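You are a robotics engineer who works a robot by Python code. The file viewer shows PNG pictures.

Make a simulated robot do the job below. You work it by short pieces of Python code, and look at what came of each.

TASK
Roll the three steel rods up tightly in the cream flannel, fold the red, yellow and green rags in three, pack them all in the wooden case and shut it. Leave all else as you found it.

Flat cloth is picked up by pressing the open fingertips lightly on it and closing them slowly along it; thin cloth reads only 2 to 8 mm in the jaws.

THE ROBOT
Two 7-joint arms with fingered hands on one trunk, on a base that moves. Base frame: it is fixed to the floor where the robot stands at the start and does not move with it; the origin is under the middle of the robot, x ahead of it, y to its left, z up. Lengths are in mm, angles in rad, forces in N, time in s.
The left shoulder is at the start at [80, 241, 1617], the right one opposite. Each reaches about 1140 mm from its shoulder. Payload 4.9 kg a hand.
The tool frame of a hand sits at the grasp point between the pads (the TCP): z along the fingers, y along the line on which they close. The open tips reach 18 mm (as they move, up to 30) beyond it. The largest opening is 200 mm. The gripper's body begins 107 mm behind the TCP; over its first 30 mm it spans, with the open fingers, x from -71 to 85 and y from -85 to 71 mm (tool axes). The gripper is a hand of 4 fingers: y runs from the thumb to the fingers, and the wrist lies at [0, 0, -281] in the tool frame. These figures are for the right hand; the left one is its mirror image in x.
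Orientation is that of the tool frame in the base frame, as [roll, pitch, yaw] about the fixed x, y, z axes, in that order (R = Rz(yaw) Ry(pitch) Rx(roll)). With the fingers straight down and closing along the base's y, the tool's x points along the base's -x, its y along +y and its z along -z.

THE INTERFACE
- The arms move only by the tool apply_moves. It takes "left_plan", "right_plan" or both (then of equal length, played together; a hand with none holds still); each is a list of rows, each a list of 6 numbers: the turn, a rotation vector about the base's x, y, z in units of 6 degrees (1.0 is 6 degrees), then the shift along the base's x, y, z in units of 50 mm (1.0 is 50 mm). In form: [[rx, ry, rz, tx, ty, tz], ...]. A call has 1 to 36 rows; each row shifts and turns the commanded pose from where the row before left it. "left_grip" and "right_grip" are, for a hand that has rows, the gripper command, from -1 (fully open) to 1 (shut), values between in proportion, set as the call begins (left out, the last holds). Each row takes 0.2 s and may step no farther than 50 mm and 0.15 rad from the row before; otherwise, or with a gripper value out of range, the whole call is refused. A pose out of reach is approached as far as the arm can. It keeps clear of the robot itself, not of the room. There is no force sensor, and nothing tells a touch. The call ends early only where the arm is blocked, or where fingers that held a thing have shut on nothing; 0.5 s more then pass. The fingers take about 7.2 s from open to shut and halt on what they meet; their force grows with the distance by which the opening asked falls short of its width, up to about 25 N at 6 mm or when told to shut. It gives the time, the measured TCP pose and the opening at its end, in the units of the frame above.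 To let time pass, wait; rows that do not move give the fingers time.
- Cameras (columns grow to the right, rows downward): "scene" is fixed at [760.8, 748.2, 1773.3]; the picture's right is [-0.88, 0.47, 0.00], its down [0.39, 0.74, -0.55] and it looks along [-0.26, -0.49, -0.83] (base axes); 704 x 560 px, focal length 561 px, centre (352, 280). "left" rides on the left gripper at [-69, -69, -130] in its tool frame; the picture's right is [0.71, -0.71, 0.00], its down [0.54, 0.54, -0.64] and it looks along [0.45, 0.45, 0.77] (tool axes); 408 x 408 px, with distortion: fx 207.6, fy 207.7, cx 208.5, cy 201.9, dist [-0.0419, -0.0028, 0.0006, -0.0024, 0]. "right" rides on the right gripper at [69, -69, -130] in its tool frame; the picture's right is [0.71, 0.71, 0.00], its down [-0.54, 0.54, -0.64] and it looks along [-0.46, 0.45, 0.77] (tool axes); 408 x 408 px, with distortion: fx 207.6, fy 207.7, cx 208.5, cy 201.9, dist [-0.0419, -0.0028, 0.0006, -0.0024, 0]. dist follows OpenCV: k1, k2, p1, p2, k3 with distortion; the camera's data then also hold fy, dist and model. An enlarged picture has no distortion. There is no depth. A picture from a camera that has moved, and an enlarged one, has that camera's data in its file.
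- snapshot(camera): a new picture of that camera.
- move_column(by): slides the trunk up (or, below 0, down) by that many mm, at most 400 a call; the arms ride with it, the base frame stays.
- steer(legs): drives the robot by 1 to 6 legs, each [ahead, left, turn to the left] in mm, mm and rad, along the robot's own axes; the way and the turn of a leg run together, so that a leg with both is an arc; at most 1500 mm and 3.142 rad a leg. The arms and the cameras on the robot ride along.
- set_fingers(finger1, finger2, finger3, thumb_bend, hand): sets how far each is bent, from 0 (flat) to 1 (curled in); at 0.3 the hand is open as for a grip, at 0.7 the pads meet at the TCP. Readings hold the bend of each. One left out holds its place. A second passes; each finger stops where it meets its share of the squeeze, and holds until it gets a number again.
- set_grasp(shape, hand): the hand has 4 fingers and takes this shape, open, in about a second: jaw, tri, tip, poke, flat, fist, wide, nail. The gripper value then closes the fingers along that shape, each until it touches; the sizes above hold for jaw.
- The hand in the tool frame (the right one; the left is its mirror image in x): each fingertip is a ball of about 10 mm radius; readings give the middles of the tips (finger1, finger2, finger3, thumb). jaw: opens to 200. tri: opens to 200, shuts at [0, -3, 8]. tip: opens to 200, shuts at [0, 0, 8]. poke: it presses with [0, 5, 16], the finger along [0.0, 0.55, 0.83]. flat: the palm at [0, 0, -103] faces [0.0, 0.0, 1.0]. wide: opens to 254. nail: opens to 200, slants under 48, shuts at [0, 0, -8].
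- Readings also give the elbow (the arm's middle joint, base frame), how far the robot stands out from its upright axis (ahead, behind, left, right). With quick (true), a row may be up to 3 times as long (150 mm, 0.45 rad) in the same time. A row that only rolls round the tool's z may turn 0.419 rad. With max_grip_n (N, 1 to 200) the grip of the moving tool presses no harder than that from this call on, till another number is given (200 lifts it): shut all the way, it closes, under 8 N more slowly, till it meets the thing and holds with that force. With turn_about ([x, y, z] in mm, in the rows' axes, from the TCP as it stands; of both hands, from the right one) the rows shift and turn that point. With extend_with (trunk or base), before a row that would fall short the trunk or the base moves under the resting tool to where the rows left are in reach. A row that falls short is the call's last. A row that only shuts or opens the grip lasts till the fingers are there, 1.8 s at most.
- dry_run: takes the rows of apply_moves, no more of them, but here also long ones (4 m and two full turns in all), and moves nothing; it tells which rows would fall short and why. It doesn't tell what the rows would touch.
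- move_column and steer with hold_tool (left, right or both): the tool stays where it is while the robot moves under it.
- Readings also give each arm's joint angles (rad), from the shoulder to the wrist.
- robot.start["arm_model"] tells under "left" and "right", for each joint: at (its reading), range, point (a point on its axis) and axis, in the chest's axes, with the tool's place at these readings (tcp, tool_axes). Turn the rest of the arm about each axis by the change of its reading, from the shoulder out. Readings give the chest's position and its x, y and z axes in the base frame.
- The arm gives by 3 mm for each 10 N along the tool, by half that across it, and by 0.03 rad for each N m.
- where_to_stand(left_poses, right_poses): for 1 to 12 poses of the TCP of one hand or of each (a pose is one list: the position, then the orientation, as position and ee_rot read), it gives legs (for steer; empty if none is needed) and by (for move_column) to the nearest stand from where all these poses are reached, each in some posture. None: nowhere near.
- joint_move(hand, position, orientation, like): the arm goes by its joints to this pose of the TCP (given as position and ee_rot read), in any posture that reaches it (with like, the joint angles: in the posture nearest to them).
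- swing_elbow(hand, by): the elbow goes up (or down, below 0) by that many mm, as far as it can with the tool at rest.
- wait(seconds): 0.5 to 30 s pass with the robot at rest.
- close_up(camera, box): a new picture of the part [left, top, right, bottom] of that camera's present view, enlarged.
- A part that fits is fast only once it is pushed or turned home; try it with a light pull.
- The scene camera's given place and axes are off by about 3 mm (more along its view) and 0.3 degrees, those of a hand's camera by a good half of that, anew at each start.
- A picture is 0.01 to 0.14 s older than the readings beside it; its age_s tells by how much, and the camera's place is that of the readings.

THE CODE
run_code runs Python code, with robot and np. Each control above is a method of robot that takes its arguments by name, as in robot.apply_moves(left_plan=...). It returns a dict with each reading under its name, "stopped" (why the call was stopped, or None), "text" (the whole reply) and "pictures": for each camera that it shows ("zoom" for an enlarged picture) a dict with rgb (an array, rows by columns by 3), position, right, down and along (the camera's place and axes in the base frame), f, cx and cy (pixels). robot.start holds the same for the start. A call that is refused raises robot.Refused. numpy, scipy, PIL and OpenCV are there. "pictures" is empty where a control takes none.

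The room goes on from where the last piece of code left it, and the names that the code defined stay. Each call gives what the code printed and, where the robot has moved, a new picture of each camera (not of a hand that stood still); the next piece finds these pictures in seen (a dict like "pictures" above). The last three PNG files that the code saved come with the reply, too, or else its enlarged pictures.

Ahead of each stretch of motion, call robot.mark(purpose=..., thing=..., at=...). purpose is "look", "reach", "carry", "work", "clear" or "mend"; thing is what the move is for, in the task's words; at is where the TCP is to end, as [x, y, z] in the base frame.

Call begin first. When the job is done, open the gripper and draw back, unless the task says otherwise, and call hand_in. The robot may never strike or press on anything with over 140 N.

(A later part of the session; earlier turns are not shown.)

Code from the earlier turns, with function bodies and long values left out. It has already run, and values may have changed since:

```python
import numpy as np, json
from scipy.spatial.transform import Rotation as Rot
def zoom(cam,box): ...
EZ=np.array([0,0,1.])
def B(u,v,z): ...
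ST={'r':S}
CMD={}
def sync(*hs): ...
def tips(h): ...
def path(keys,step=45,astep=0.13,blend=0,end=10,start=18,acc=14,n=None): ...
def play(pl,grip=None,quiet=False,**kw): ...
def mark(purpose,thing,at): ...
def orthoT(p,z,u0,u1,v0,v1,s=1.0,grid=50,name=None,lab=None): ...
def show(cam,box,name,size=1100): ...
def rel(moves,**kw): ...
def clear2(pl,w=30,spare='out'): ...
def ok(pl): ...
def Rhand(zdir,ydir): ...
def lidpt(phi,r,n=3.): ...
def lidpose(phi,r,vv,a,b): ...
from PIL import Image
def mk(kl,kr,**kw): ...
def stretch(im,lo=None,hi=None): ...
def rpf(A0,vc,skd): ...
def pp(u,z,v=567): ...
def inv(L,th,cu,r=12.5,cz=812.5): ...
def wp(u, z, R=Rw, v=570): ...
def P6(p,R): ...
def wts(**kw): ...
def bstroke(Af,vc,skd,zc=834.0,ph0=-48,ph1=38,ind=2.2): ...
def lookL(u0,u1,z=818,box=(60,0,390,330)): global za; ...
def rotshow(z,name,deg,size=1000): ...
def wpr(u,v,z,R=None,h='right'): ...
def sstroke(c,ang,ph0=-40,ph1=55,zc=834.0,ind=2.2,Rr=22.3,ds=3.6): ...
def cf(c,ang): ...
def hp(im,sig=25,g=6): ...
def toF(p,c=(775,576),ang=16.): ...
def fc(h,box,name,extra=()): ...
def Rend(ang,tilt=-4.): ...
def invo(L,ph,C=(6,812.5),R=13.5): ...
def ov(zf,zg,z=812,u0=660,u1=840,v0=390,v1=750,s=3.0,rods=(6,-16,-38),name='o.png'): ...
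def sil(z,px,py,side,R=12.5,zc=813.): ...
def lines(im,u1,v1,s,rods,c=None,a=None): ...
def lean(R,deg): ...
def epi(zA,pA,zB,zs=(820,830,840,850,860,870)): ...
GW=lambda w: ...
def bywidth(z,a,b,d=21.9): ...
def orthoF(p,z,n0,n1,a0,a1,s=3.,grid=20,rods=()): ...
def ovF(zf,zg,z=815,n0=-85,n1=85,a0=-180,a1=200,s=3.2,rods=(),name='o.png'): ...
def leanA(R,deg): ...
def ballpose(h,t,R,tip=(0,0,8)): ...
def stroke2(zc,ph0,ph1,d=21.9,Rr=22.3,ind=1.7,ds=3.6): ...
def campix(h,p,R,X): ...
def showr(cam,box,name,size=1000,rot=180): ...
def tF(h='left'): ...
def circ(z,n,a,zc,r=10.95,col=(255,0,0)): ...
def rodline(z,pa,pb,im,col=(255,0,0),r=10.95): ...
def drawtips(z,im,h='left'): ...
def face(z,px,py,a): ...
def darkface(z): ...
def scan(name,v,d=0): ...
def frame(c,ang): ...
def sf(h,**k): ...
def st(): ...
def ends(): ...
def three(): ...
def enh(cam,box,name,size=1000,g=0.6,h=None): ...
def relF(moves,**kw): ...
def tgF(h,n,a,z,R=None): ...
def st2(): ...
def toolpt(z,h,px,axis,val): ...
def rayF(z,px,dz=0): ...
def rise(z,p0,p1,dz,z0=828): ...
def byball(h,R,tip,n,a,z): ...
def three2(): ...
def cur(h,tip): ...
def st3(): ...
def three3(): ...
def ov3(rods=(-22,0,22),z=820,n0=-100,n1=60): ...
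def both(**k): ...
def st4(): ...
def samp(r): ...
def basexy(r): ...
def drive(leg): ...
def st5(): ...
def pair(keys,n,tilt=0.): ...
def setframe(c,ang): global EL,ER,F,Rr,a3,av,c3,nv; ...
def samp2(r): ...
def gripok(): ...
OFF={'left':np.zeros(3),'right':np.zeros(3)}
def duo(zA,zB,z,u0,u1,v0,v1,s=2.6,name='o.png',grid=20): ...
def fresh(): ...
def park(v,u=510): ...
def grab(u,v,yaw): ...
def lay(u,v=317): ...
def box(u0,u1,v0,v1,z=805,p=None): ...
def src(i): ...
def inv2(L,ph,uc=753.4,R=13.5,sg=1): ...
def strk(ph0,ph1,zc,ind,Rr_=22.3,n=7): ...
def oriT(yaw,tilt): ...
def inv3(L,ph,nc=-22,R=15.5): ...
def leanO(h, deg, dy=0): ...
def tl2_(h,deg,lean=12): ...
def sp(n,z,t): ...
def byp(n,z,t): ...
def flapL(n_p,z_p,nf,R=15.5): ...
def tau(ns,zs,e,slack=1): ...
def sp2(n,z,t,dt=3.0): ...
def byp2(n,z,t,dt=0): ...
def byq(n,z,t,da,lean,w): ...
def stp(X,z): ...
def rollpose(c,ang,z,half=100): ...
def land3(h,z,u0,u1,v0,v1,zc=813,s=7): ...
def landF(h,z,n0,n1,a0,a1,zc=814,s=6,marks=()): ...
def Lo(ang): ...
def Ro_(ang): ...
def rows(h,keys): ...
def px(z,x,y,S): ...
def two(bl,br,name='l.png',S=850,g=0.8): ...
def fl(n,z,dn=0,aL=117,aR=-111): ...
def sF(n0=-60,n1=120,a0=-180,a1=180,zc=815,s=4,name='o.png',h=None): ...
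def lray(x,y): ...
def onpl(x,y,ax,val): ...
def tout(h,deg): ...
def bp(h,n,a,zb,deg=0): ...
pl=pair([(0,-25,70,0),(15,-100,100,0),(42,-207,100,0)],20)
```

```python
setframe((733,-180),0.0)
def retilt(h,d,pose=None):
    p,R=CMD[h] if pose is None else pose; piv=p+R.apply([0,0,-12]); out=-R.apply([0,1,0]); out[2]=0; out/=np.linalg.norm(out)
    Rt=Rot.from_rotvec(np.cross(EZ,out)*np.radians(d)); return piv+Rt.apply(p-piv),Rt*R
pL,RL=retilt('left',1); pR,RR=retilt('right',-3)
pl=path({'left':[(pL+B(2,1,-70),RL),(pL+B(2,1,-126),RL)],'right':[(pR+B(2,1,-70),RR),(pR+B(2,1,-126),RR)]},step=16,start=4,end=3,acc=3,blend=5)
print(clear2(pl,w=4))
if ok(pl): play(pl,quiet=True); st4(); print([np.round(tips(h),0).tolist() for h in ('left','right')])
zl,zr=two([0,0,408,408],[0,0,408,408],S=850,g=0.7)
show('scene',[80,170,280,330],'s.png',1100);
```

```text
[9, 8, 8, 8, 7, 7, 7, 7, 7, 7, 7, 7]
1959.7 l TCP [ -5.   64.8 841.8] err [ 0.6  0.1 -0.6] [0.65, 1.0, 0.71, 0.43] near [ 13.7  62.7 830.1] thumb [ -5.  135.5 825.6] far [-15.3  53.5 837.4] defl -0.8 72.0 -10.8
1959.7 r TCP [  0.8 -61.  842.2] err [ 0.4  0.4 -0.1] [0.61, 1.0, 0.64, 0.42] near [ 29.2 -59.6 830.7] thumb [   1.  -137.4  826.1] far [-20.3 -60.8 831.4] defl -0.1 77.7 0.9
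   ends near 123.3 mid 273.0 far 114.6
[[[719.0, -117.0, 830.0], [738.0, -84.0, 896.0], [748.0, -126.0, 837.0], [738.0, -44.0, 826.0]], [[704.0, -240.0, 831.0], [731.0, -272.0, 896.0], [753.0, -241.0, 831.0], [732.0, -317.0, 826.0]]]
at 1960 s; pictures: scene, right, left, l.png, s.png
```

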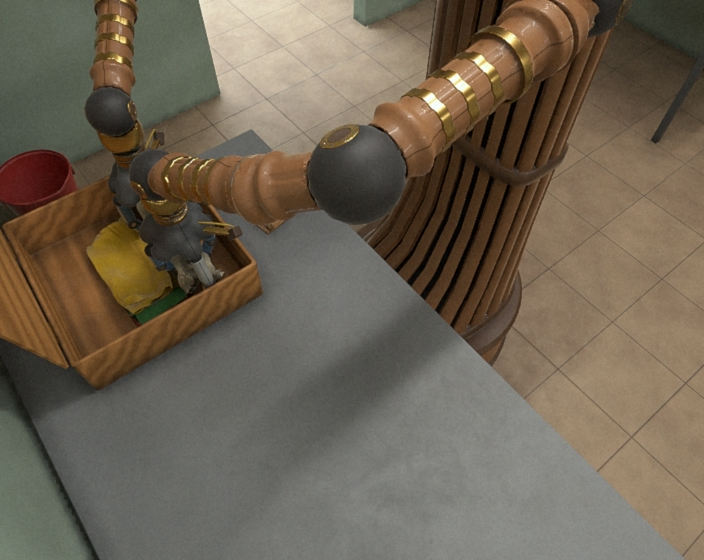

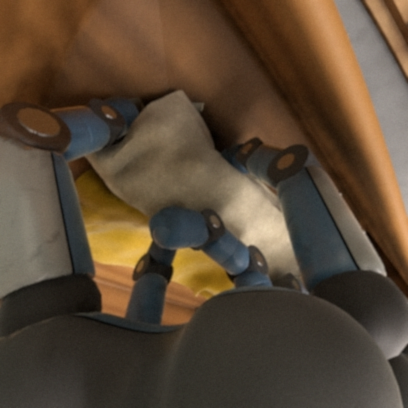

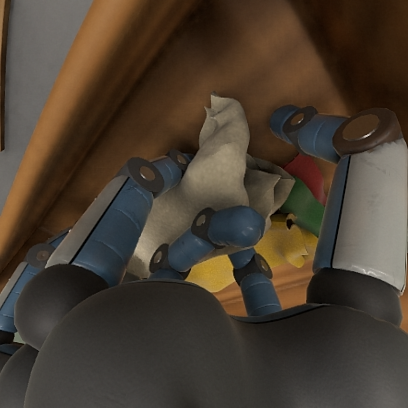

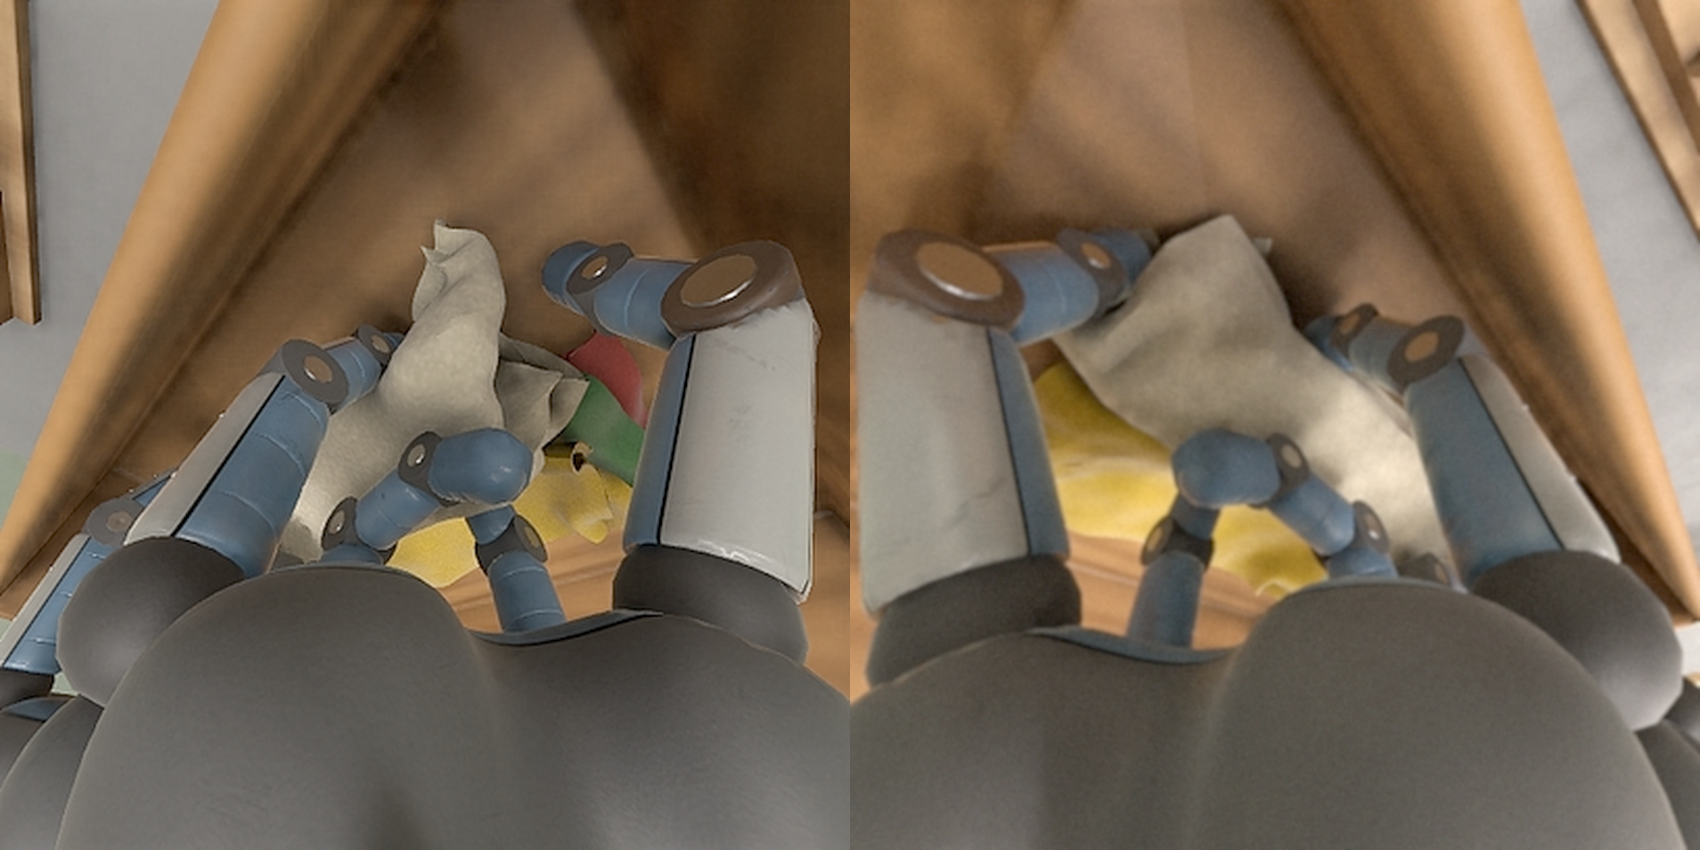

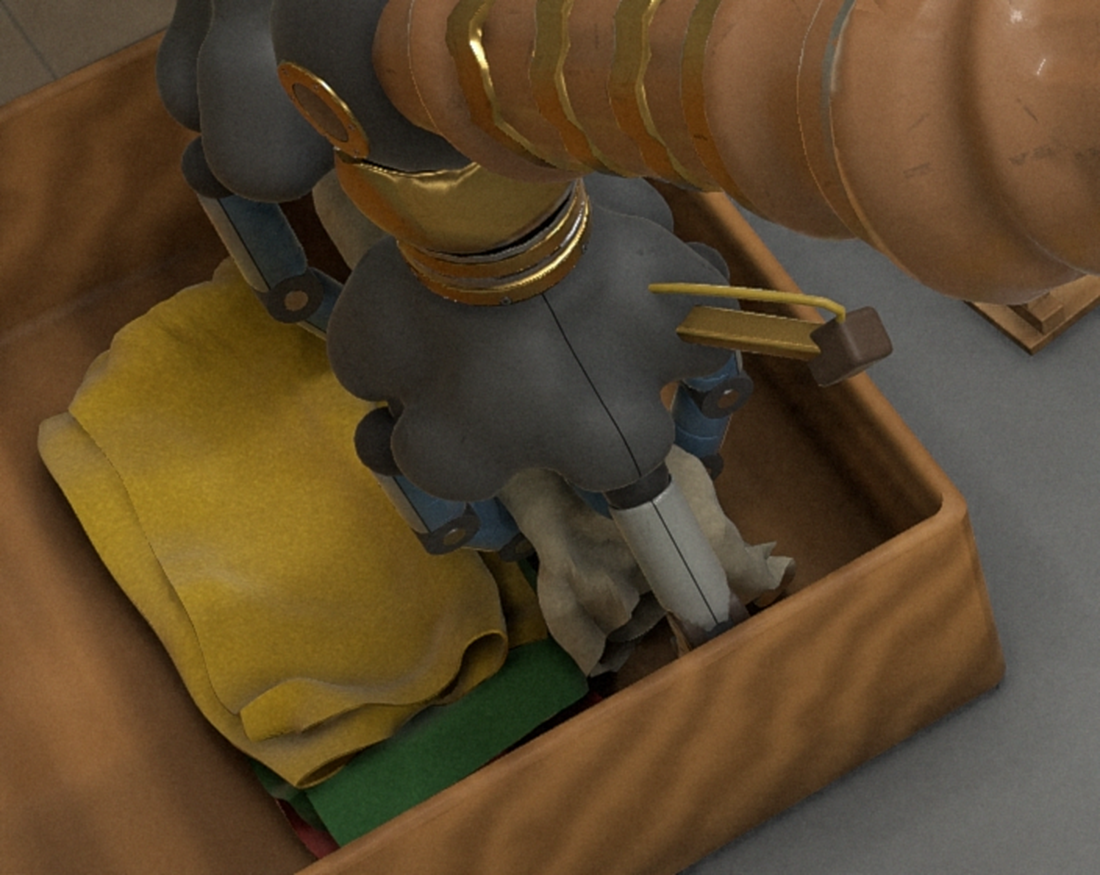

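```python
st4()
zl=zoom('left',[0,0,408,408]); zr=zoom('right',[0,0,408,408])
a=orthoT(zl,908,610,780,-200,30,s=4,grid=10); b=orthoT(zr,908,610,780,-390,-160,s=4,grid=10)
Image.fromarray(np.hstack([np.array(a),np.array(b)])).save('o.png')
```

```text
1959.7 l TCP [ -5.   64.8 841.8] err [ 0.6  0.1 -0.6] [0.65, 1.0, 0.71, 0.43] near [ 13.7  62.7 830.1] thumb [ -5.  135.5 825.6] far [-15.3  53.5 837.4] defl -0.8 72.0 -10.8
1959.7 r TCP [  0.8 -61.  842.2] err [ 0.4  0.4 -0.1] [0.61, 1.0, 0.64, 0.42] near [ 29.2 -59.6 830.7] thumb [   1.  -137.4  826.1] far [-20.3 -60.8 831.4] defl -0.1 77.7 0.9
   ends near 123.3 mid 273.0 far 114.6
at 1960 s; pictures: o.png
```

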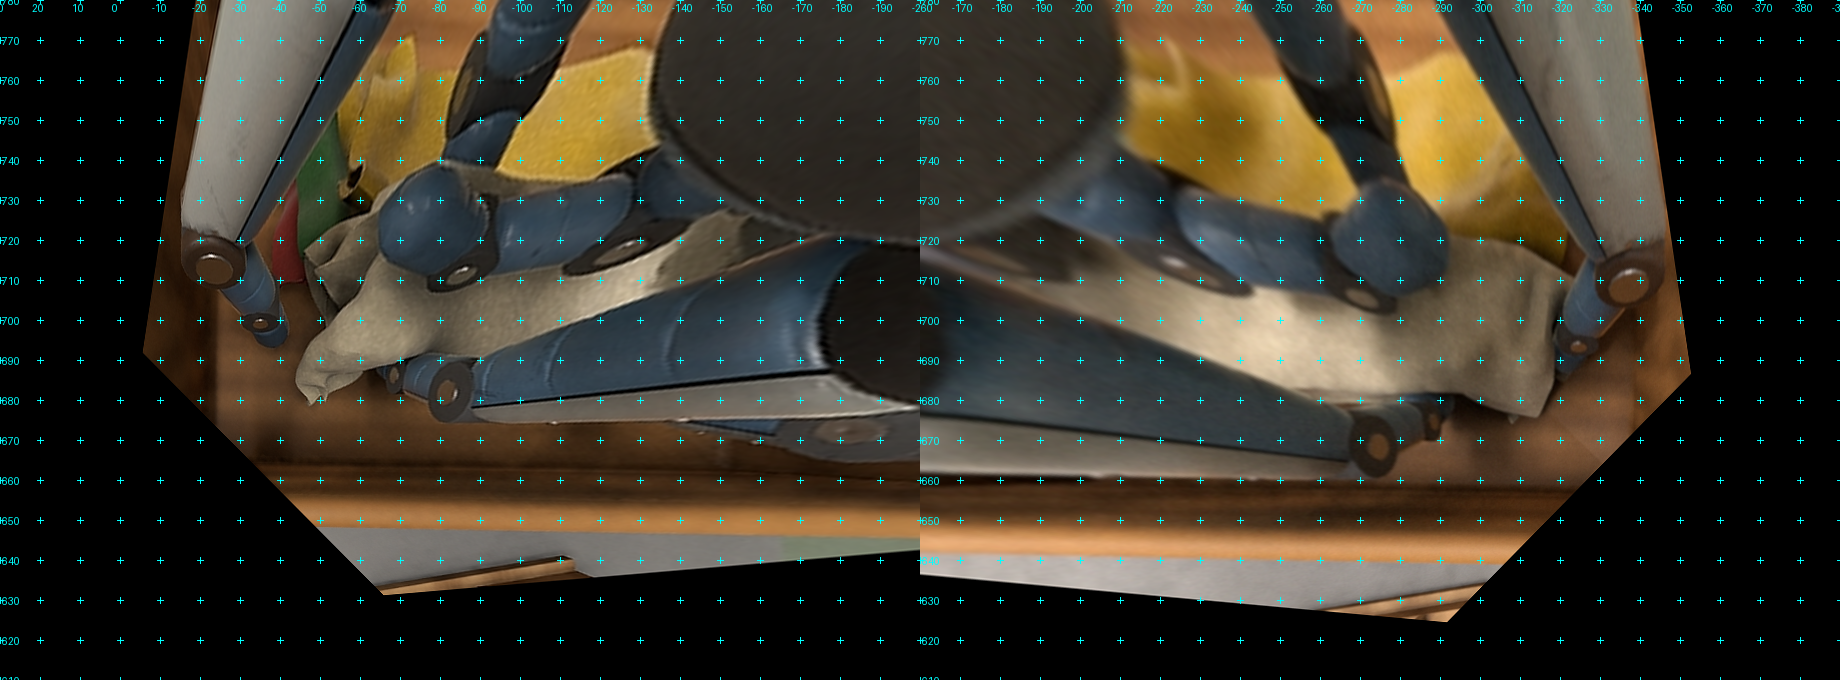

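```python
mark('carry','flannel roll with the three steel rods',B(748,-115,836))
play(rel({'left':[(4,0,-5.5)],'right':[(4,0,-6)]},step=3,start=2,end=2,acc=1),quiet=True)
both(finger1=0.60); st4()
zl,zr=two([40,40,320,320],[90,40,370,320],S=850,g=0.65)
```

```text
1964.2 l TCP [ -9.1  65.3 836.2] err [ 0.5  0.6 -0.7] [0.58, 1.0, 0.72, 0.43] near [ 27.8  64.2 825.4] thumb [ -9.1 136.  820. ] far [-17.4  53.7 833.4] defl 0.1 72.0 -11.3
1964.2 r TCP [ -3.2 -59.3 837. ] err [0.5 2.  0.7] [0.58, 1.0, 0.64, 0.42] near [ 35.7 -58.1 827.7] thumb [  -2.9 -135.8  820.9] far [-25.2 -59.1 824.7] defl -0.2 77.7 1.0
   ends near 122.6 mid 271.9 far 113.4
at 1965 s; pictures: scene, right, left, l.png
```

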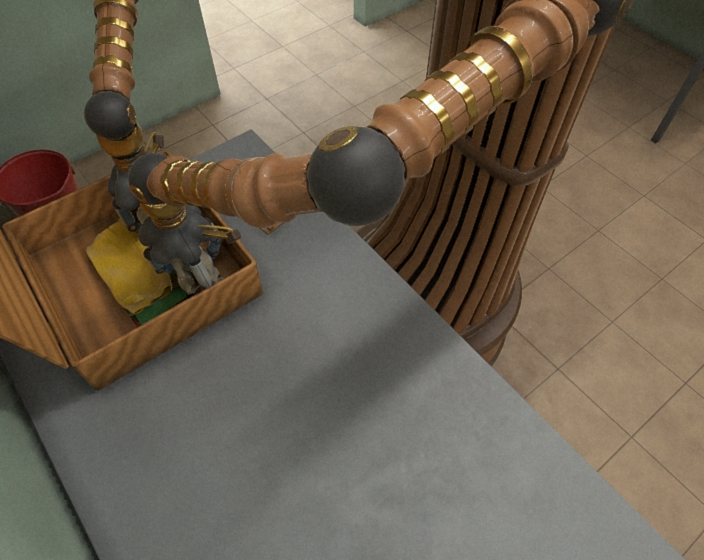

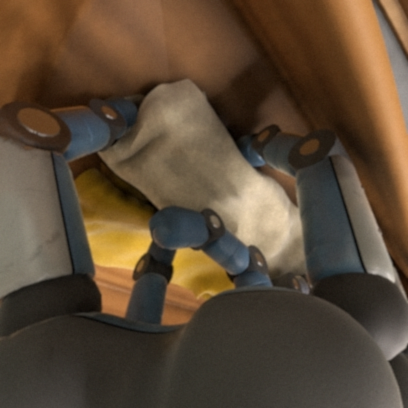

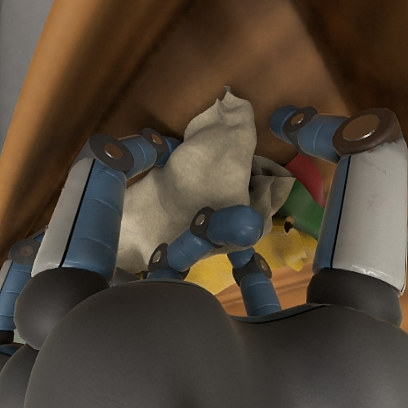

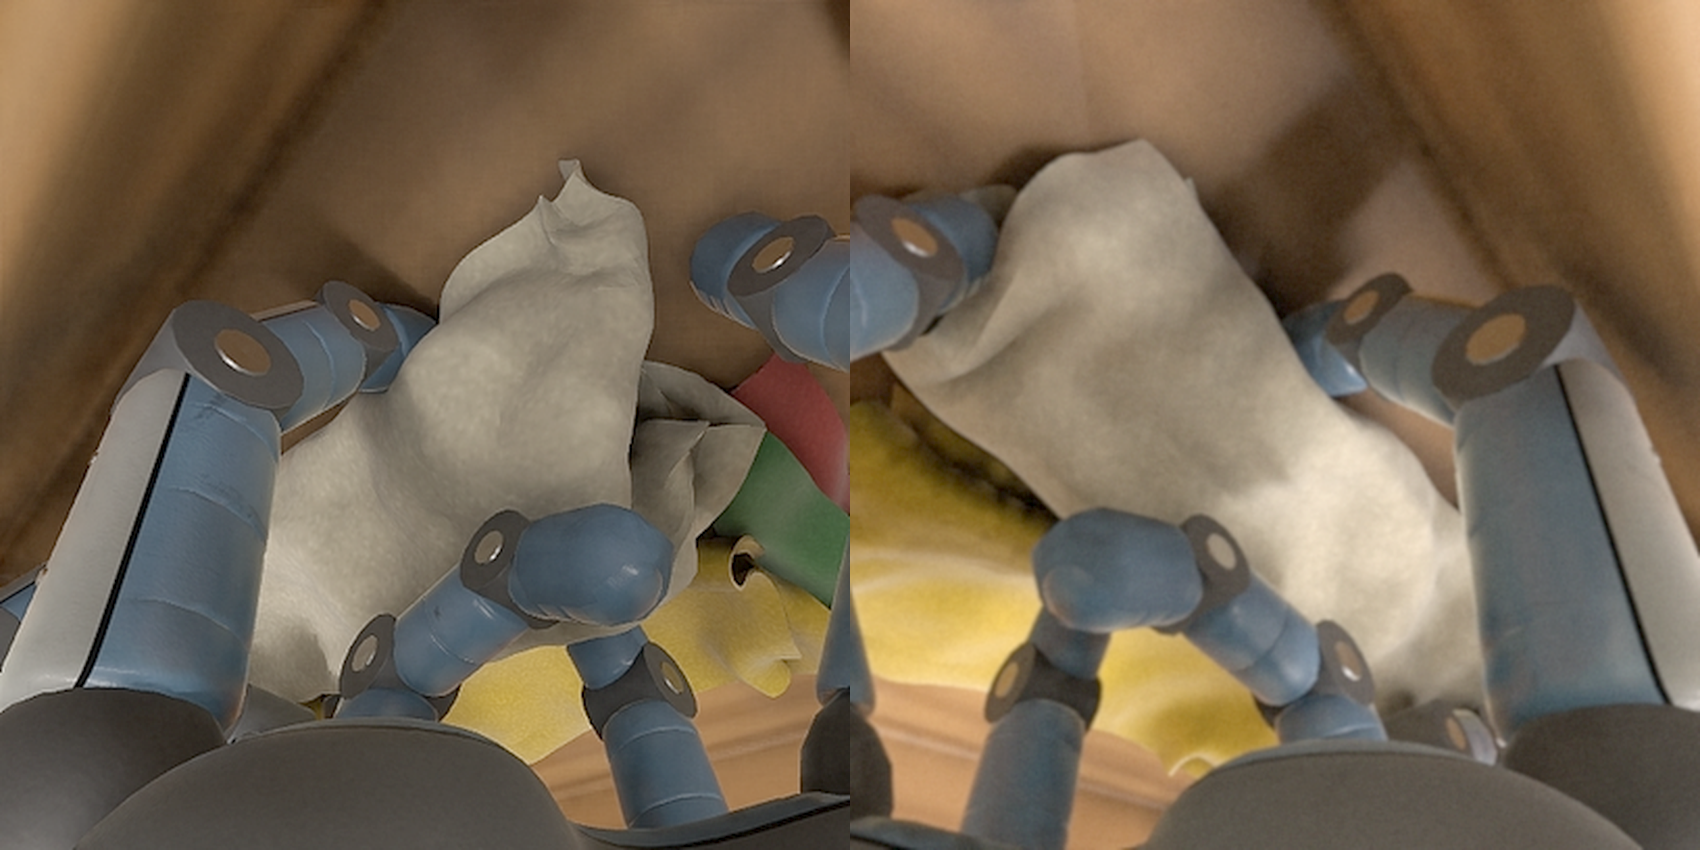

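```python
play(rel({'left':[(6,0,0)],'right':[(6,0,0)]},step=3,start=2,end=2,acc=1),quiet=True)
robot.set_fingers(hand='right',finger1=0.555); ST['r']=robot.set_fingers(hand='left',finger1=0.545); st4()
zl,zr=two([40,40,320,320],[90,40,370,320],S=850,g=0.65)
```

```text
1968.5 l TCP [-14.5  66.7 836.9] err [ 1.2  2.  -0. ] [0.54, 1.0, 0.72, 0.44] near [ 34.4  65.9 828.6] thumb [-14.4 137.4 820.6] far [-20.8  54.3 835.1] defl 0.2 72.0 -12.2
1968.5 r TCP [ -8.7 -58.9 837.1] err [0.9 2.5 0.8] [0.55, 1.0, 0.65, 0.42] near [ 38.3 -57.6 829.3] thumb [  -8.5 -135.3  821. ] far [-26.3 -59.9 826.1] defl -0.4 77.7 2.1
   ends near 123.6 mid 272.8 far 114.7
at 1969 s; pictures: scene, right, left, l.png
```

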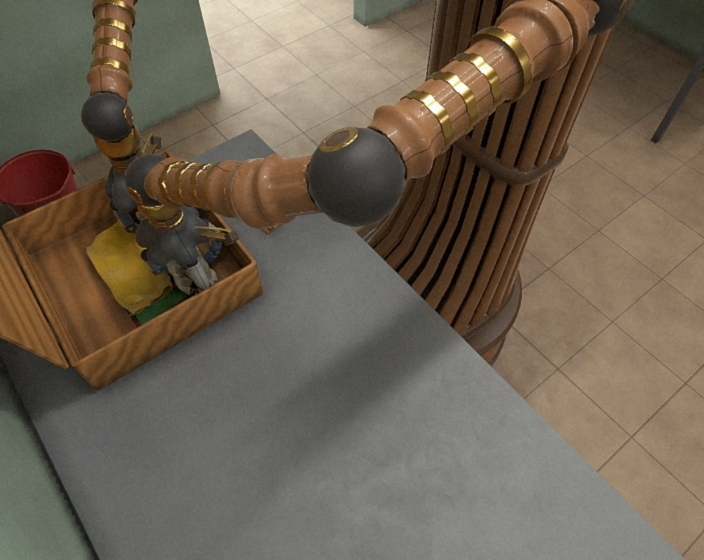

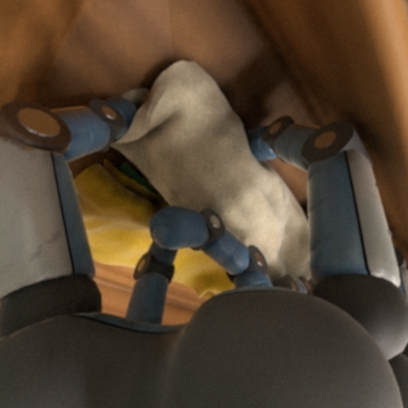

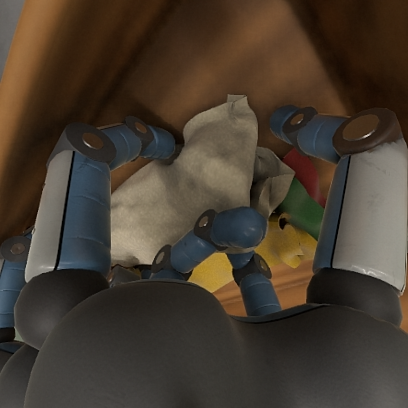

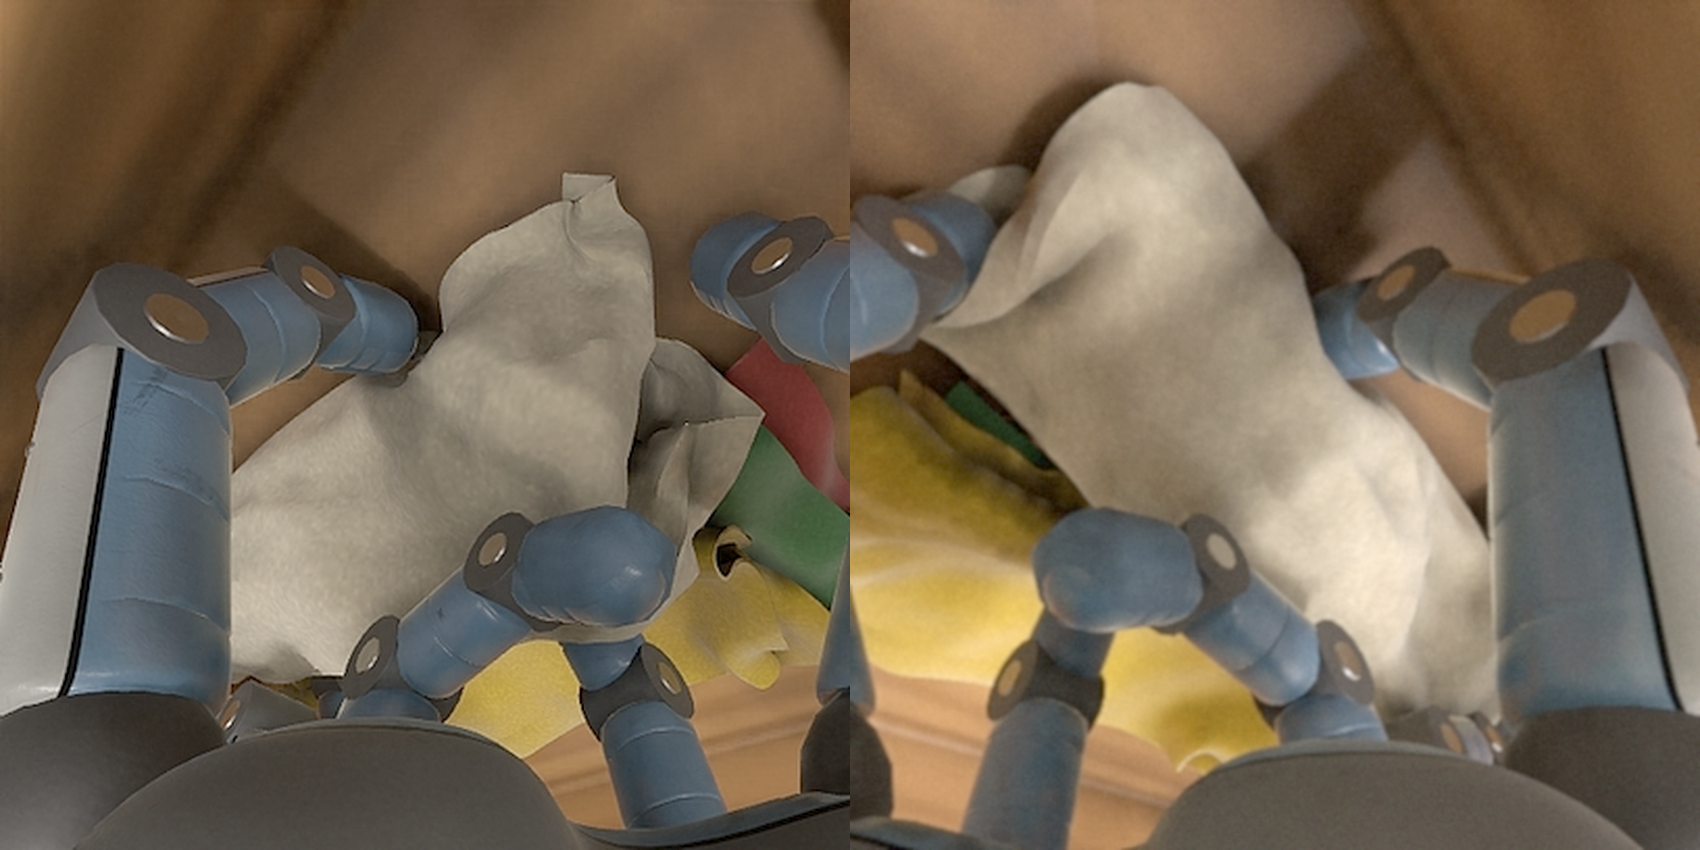

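```python
play(rel({'left':[(5,0,0)],'right':[(6,0,0)]},step=3,start=2,end=2,acc=1),quiet=True)
robot.set_fingers(hand='right',finger1=0.50,finger3=0.655); ST['r']=robot.set_fingers(hand='left',finger1=0.50,finger3=0.69); st4()
zl,zr=two([40,40,320,320],[90,40,370,320],S=850,g=0.65)
show('scene',[100,190,260,330],'s.png',1100);
```

```text
1973.0 l TCP [-20.   66.3 837.6] err [0.7 1.5 0.7] [0.5, 1.0, 0.69, 0.44] near [ 39.2  65.2 830.2] thumb [-20.  136.9 821.3] far [-30.7  64.4 829.9] defl -0.1 72.0 -1.1
1973.0 r TCP [-14.7 -59.8 837.4] err [1.  1.5 1.1] [0.5, 1.0, 0.65, 0.43] near [ 44.7 -58.5 829.7] thumb [ -14.4 -136.3  821.3] far [-37.  -58.7 830.1] defl -0.5 77.7 -0.4
   ends near 123.8 mid 273.3 far 123.3
at 1973 s; pictures: scene, right, left, l.png, s.png
```

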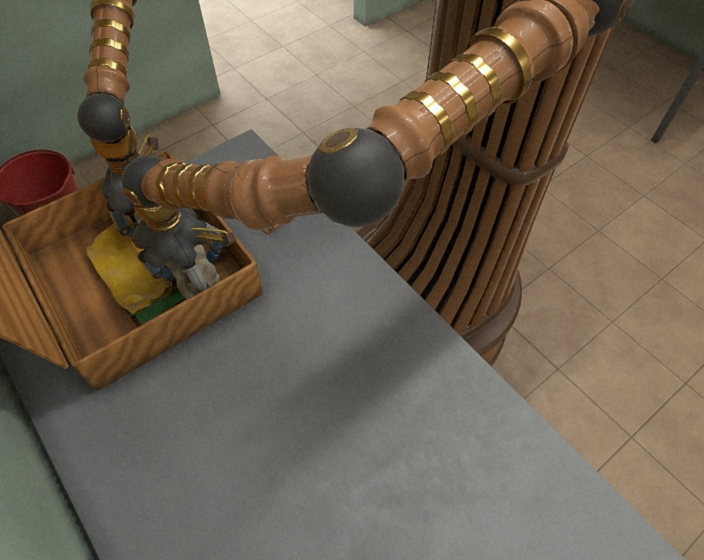

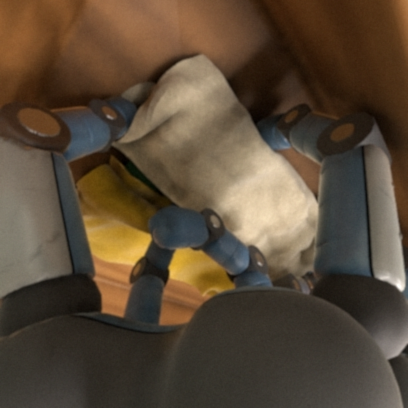

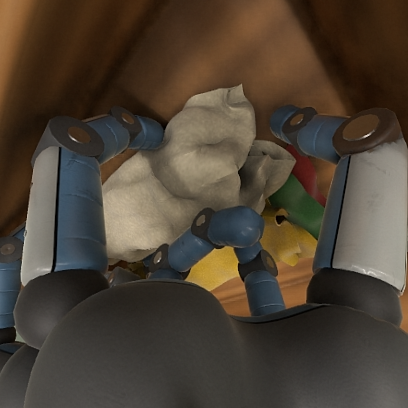

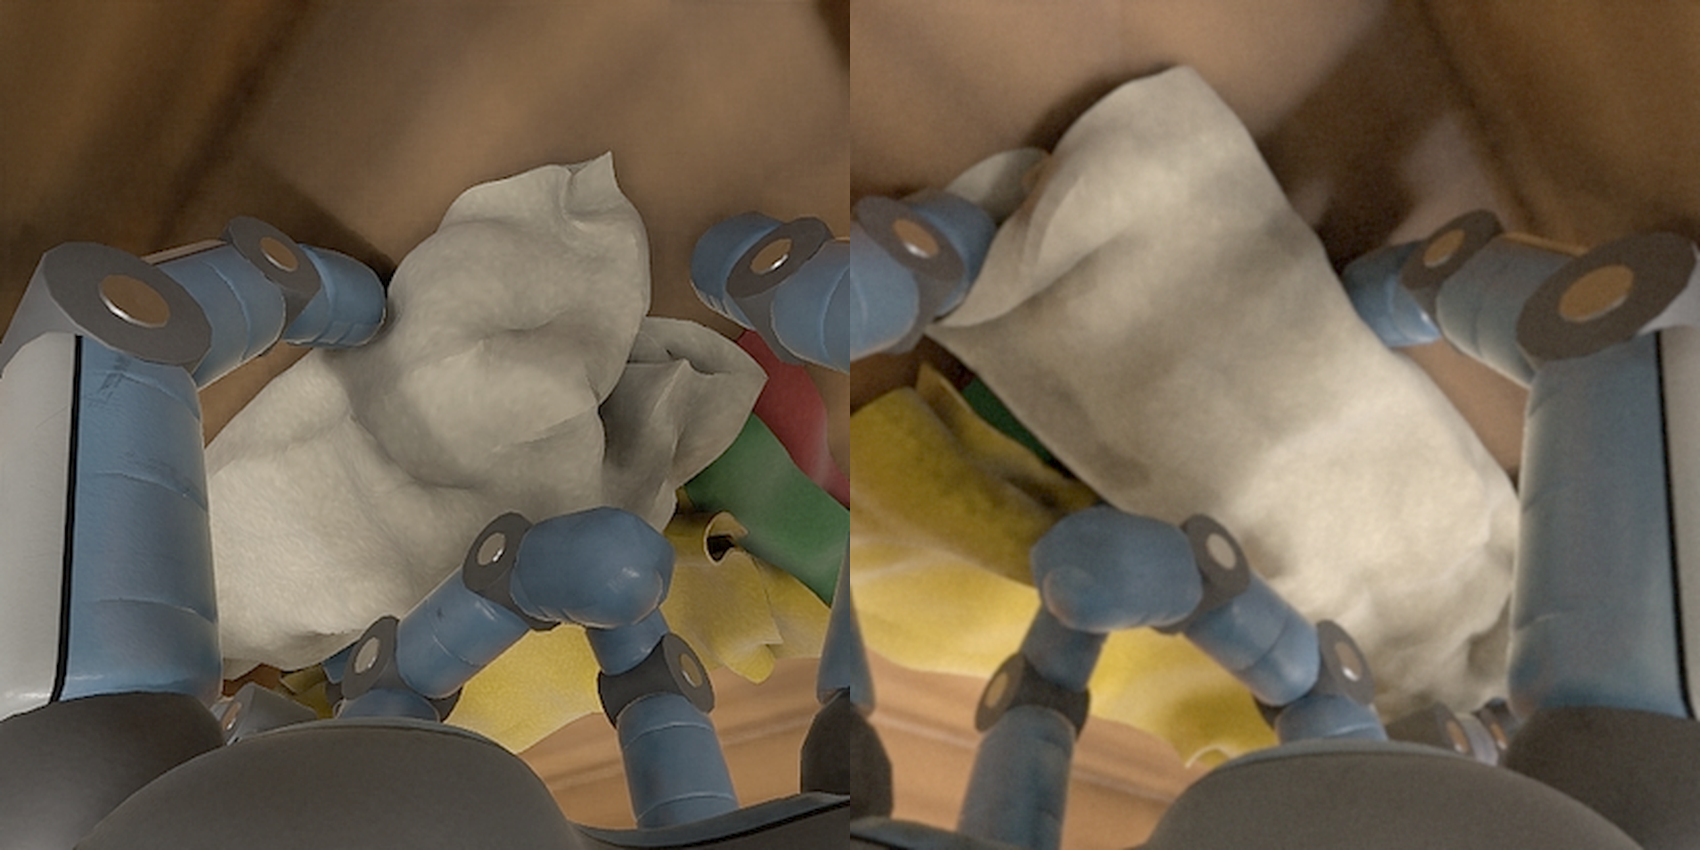

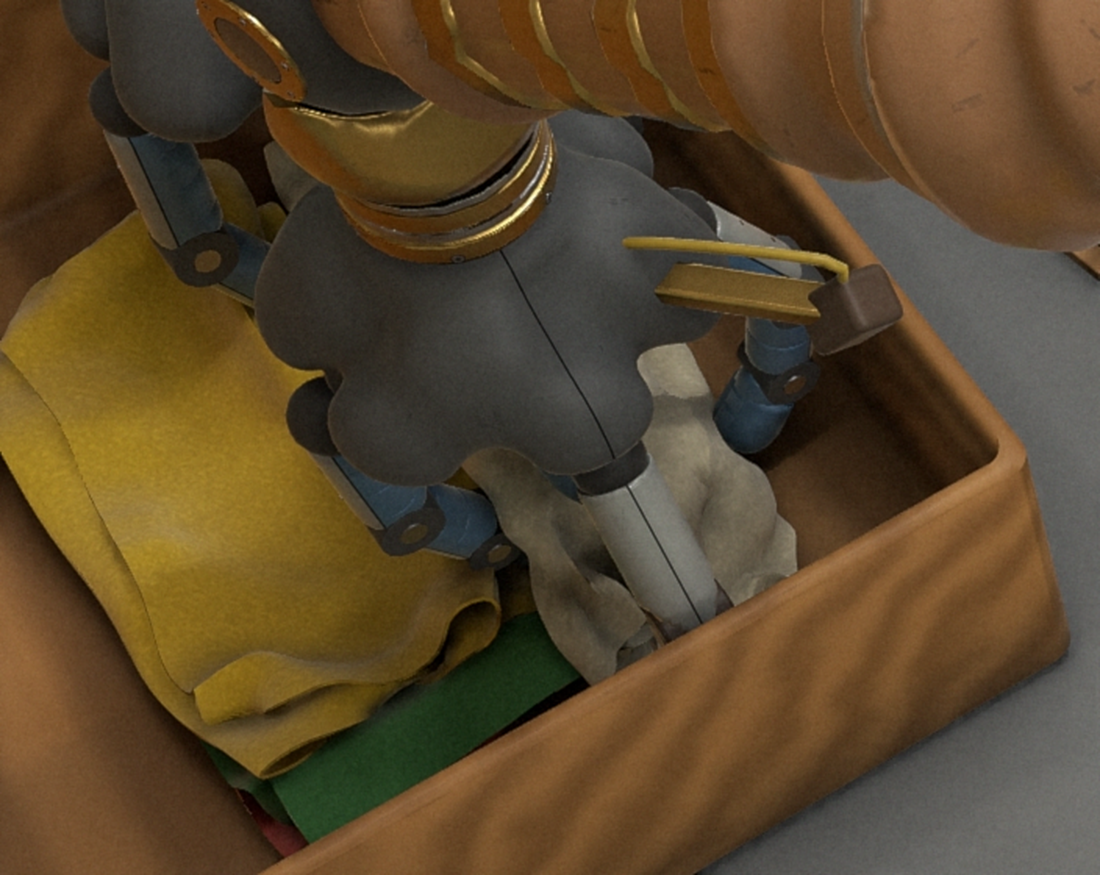

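```python
mark('clear','flannel roll with the three steel rods',B(758,-105,900))
pl=rel({'left':[(3,0,10),(6,1,32)],'right':[(3,0,10),(5,-1,32)]},step=7,start=3,end=5,acc=2,blend=2)
if ok(pl): play(pl,quiet=True); st4()
zl,zr=two([40,40,320,320],[90,40,370,320],S=850,g=0.65)
show('scene',[100,190,260,330],'s.png',1100);
```

```text
1974.6 l TCP [-25.3  67.3 870.2] err [1.3 1.5 1.3] [0.5, 1.0, 0.69, 0.44] near [ 33.8  66.2 862.8] thumb [-25.3 137.9 853.9] far [-37.4  66.3 862.2] defl -0.1 72.0 -0.1
1974.6 r TCP [-19.9 -60.4 869.7] err [0.7 1.9 1.4] [0.5, 1.0, 0.65, 0.43] near [ 39.5 -59.1 862. ] thumb [ -19.7 -136.9  853.6] far [-42.2 -59.3 862.4] defl -0.5 77.7 -0.4
   ends near 125.4 mid 274.9 far 125.7
at 1975 s; pictures: scene, right, left, l.png, s.png
```

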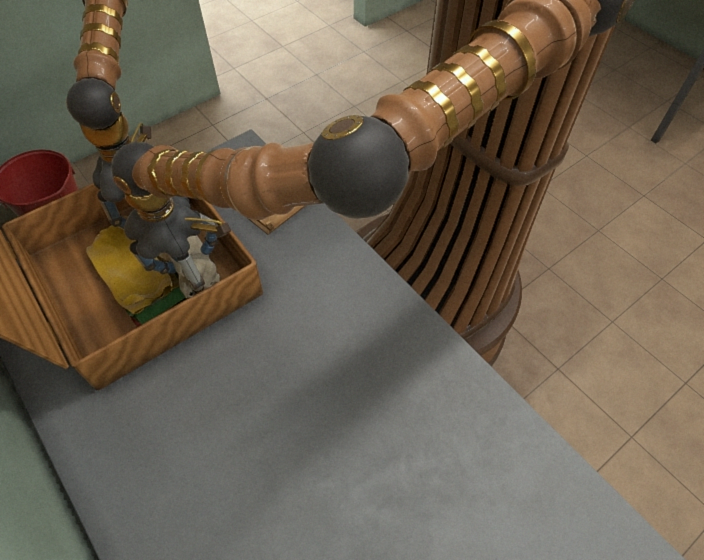

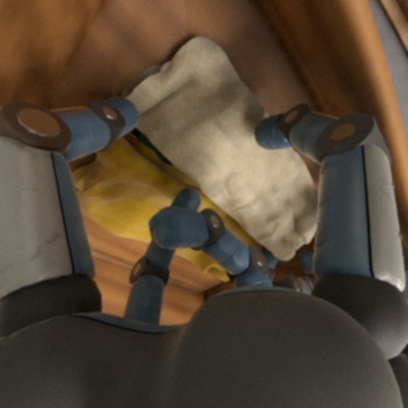

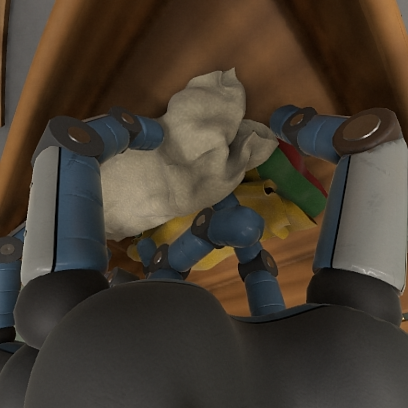

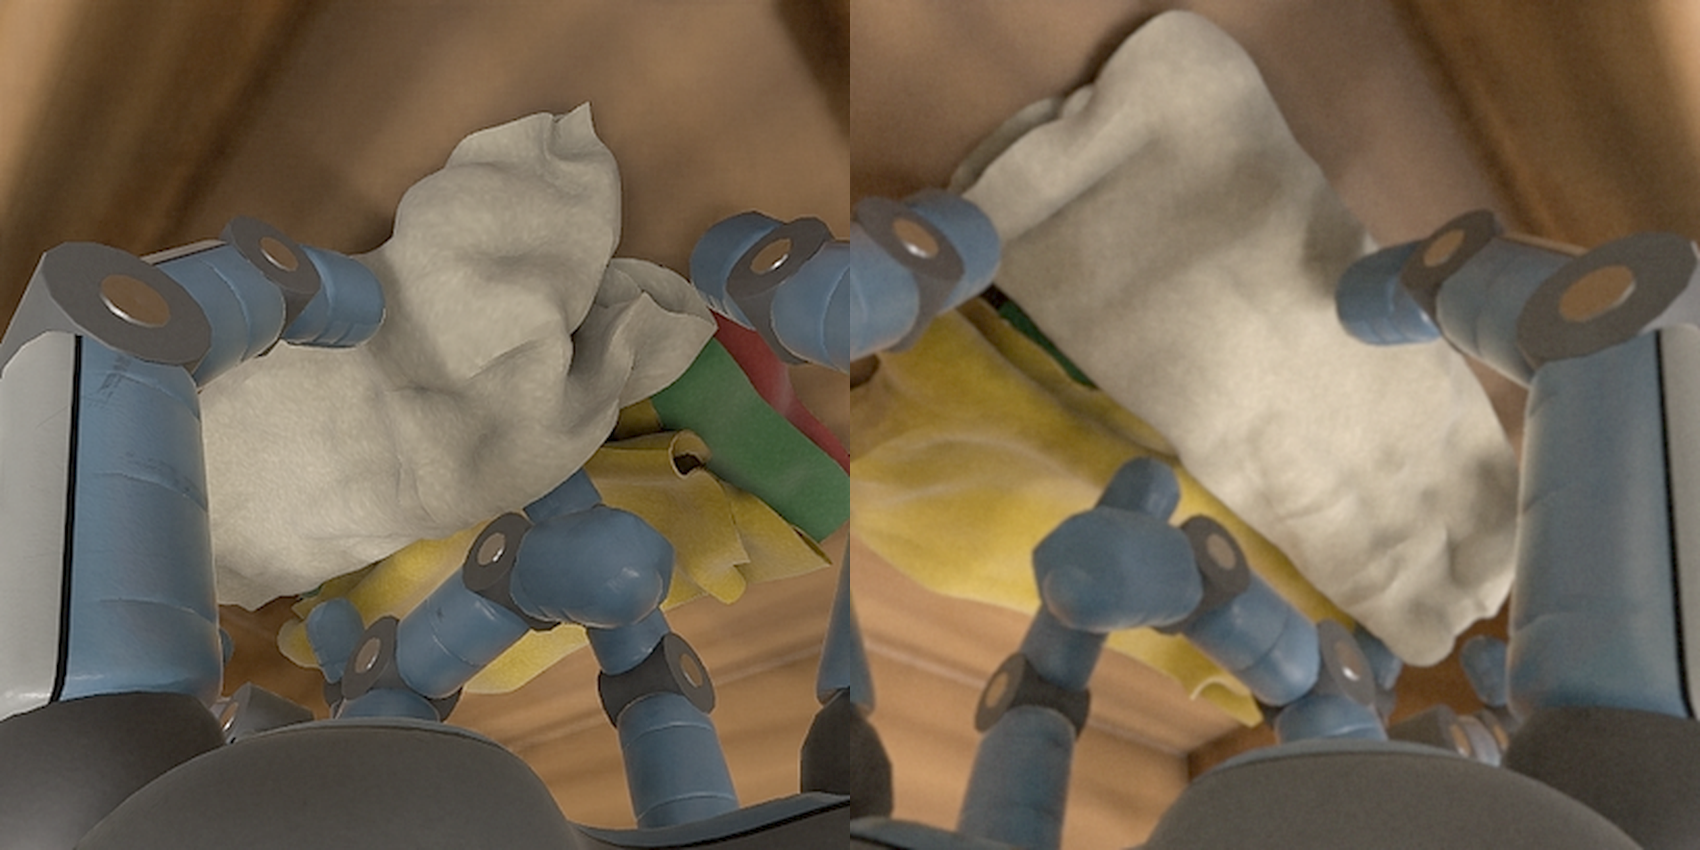

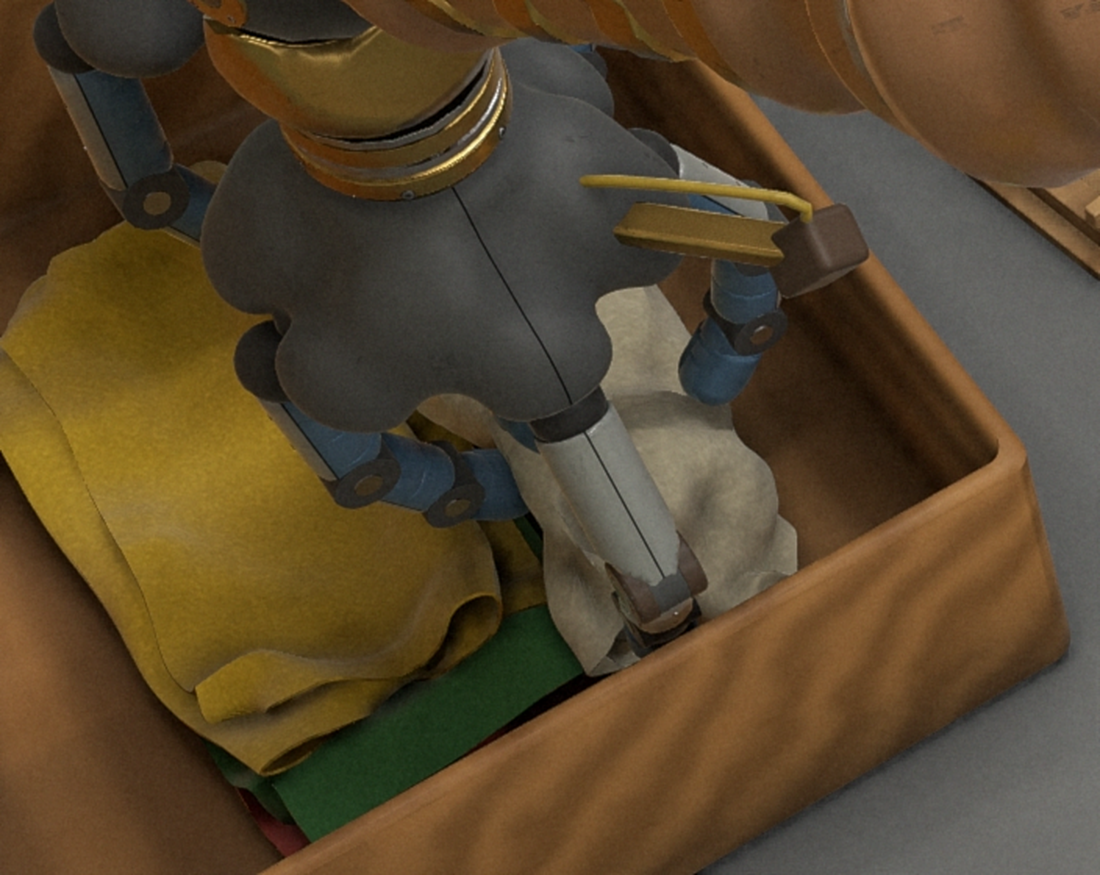

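```python
robot.set_fingers(hand='left',finger3=0.62)
pl=rel({'left':[(8,0,6),(12,8,60),(12,60,105)],'right':[(2,0,8),(8,-8,60),(8,-60,105)]},step=22,start=5,end=8,acc=5,blend=8)
if ok(pl): play(pl,quiet=True); fresh()
zl=zoom('left',[40,20,330,310]); zr=zoom('right',[90,20,380,310])
a=orthoT(zl,820,640,830,-260,-20,s=4,grid=10); b=orthoT(zr,820,640,830,-350,-110,s=4,grid=10)
Image.fromarray(np.hstack([np.array(a),np.array(b)])).point(lambda x:int(255*(x/255)**0.7)).save('o.png')
show('scene',[100,180,260,330],'s.png',1100);
```

```text
at 1978 s; pictures: scene, right, left, o.png, s.png
```

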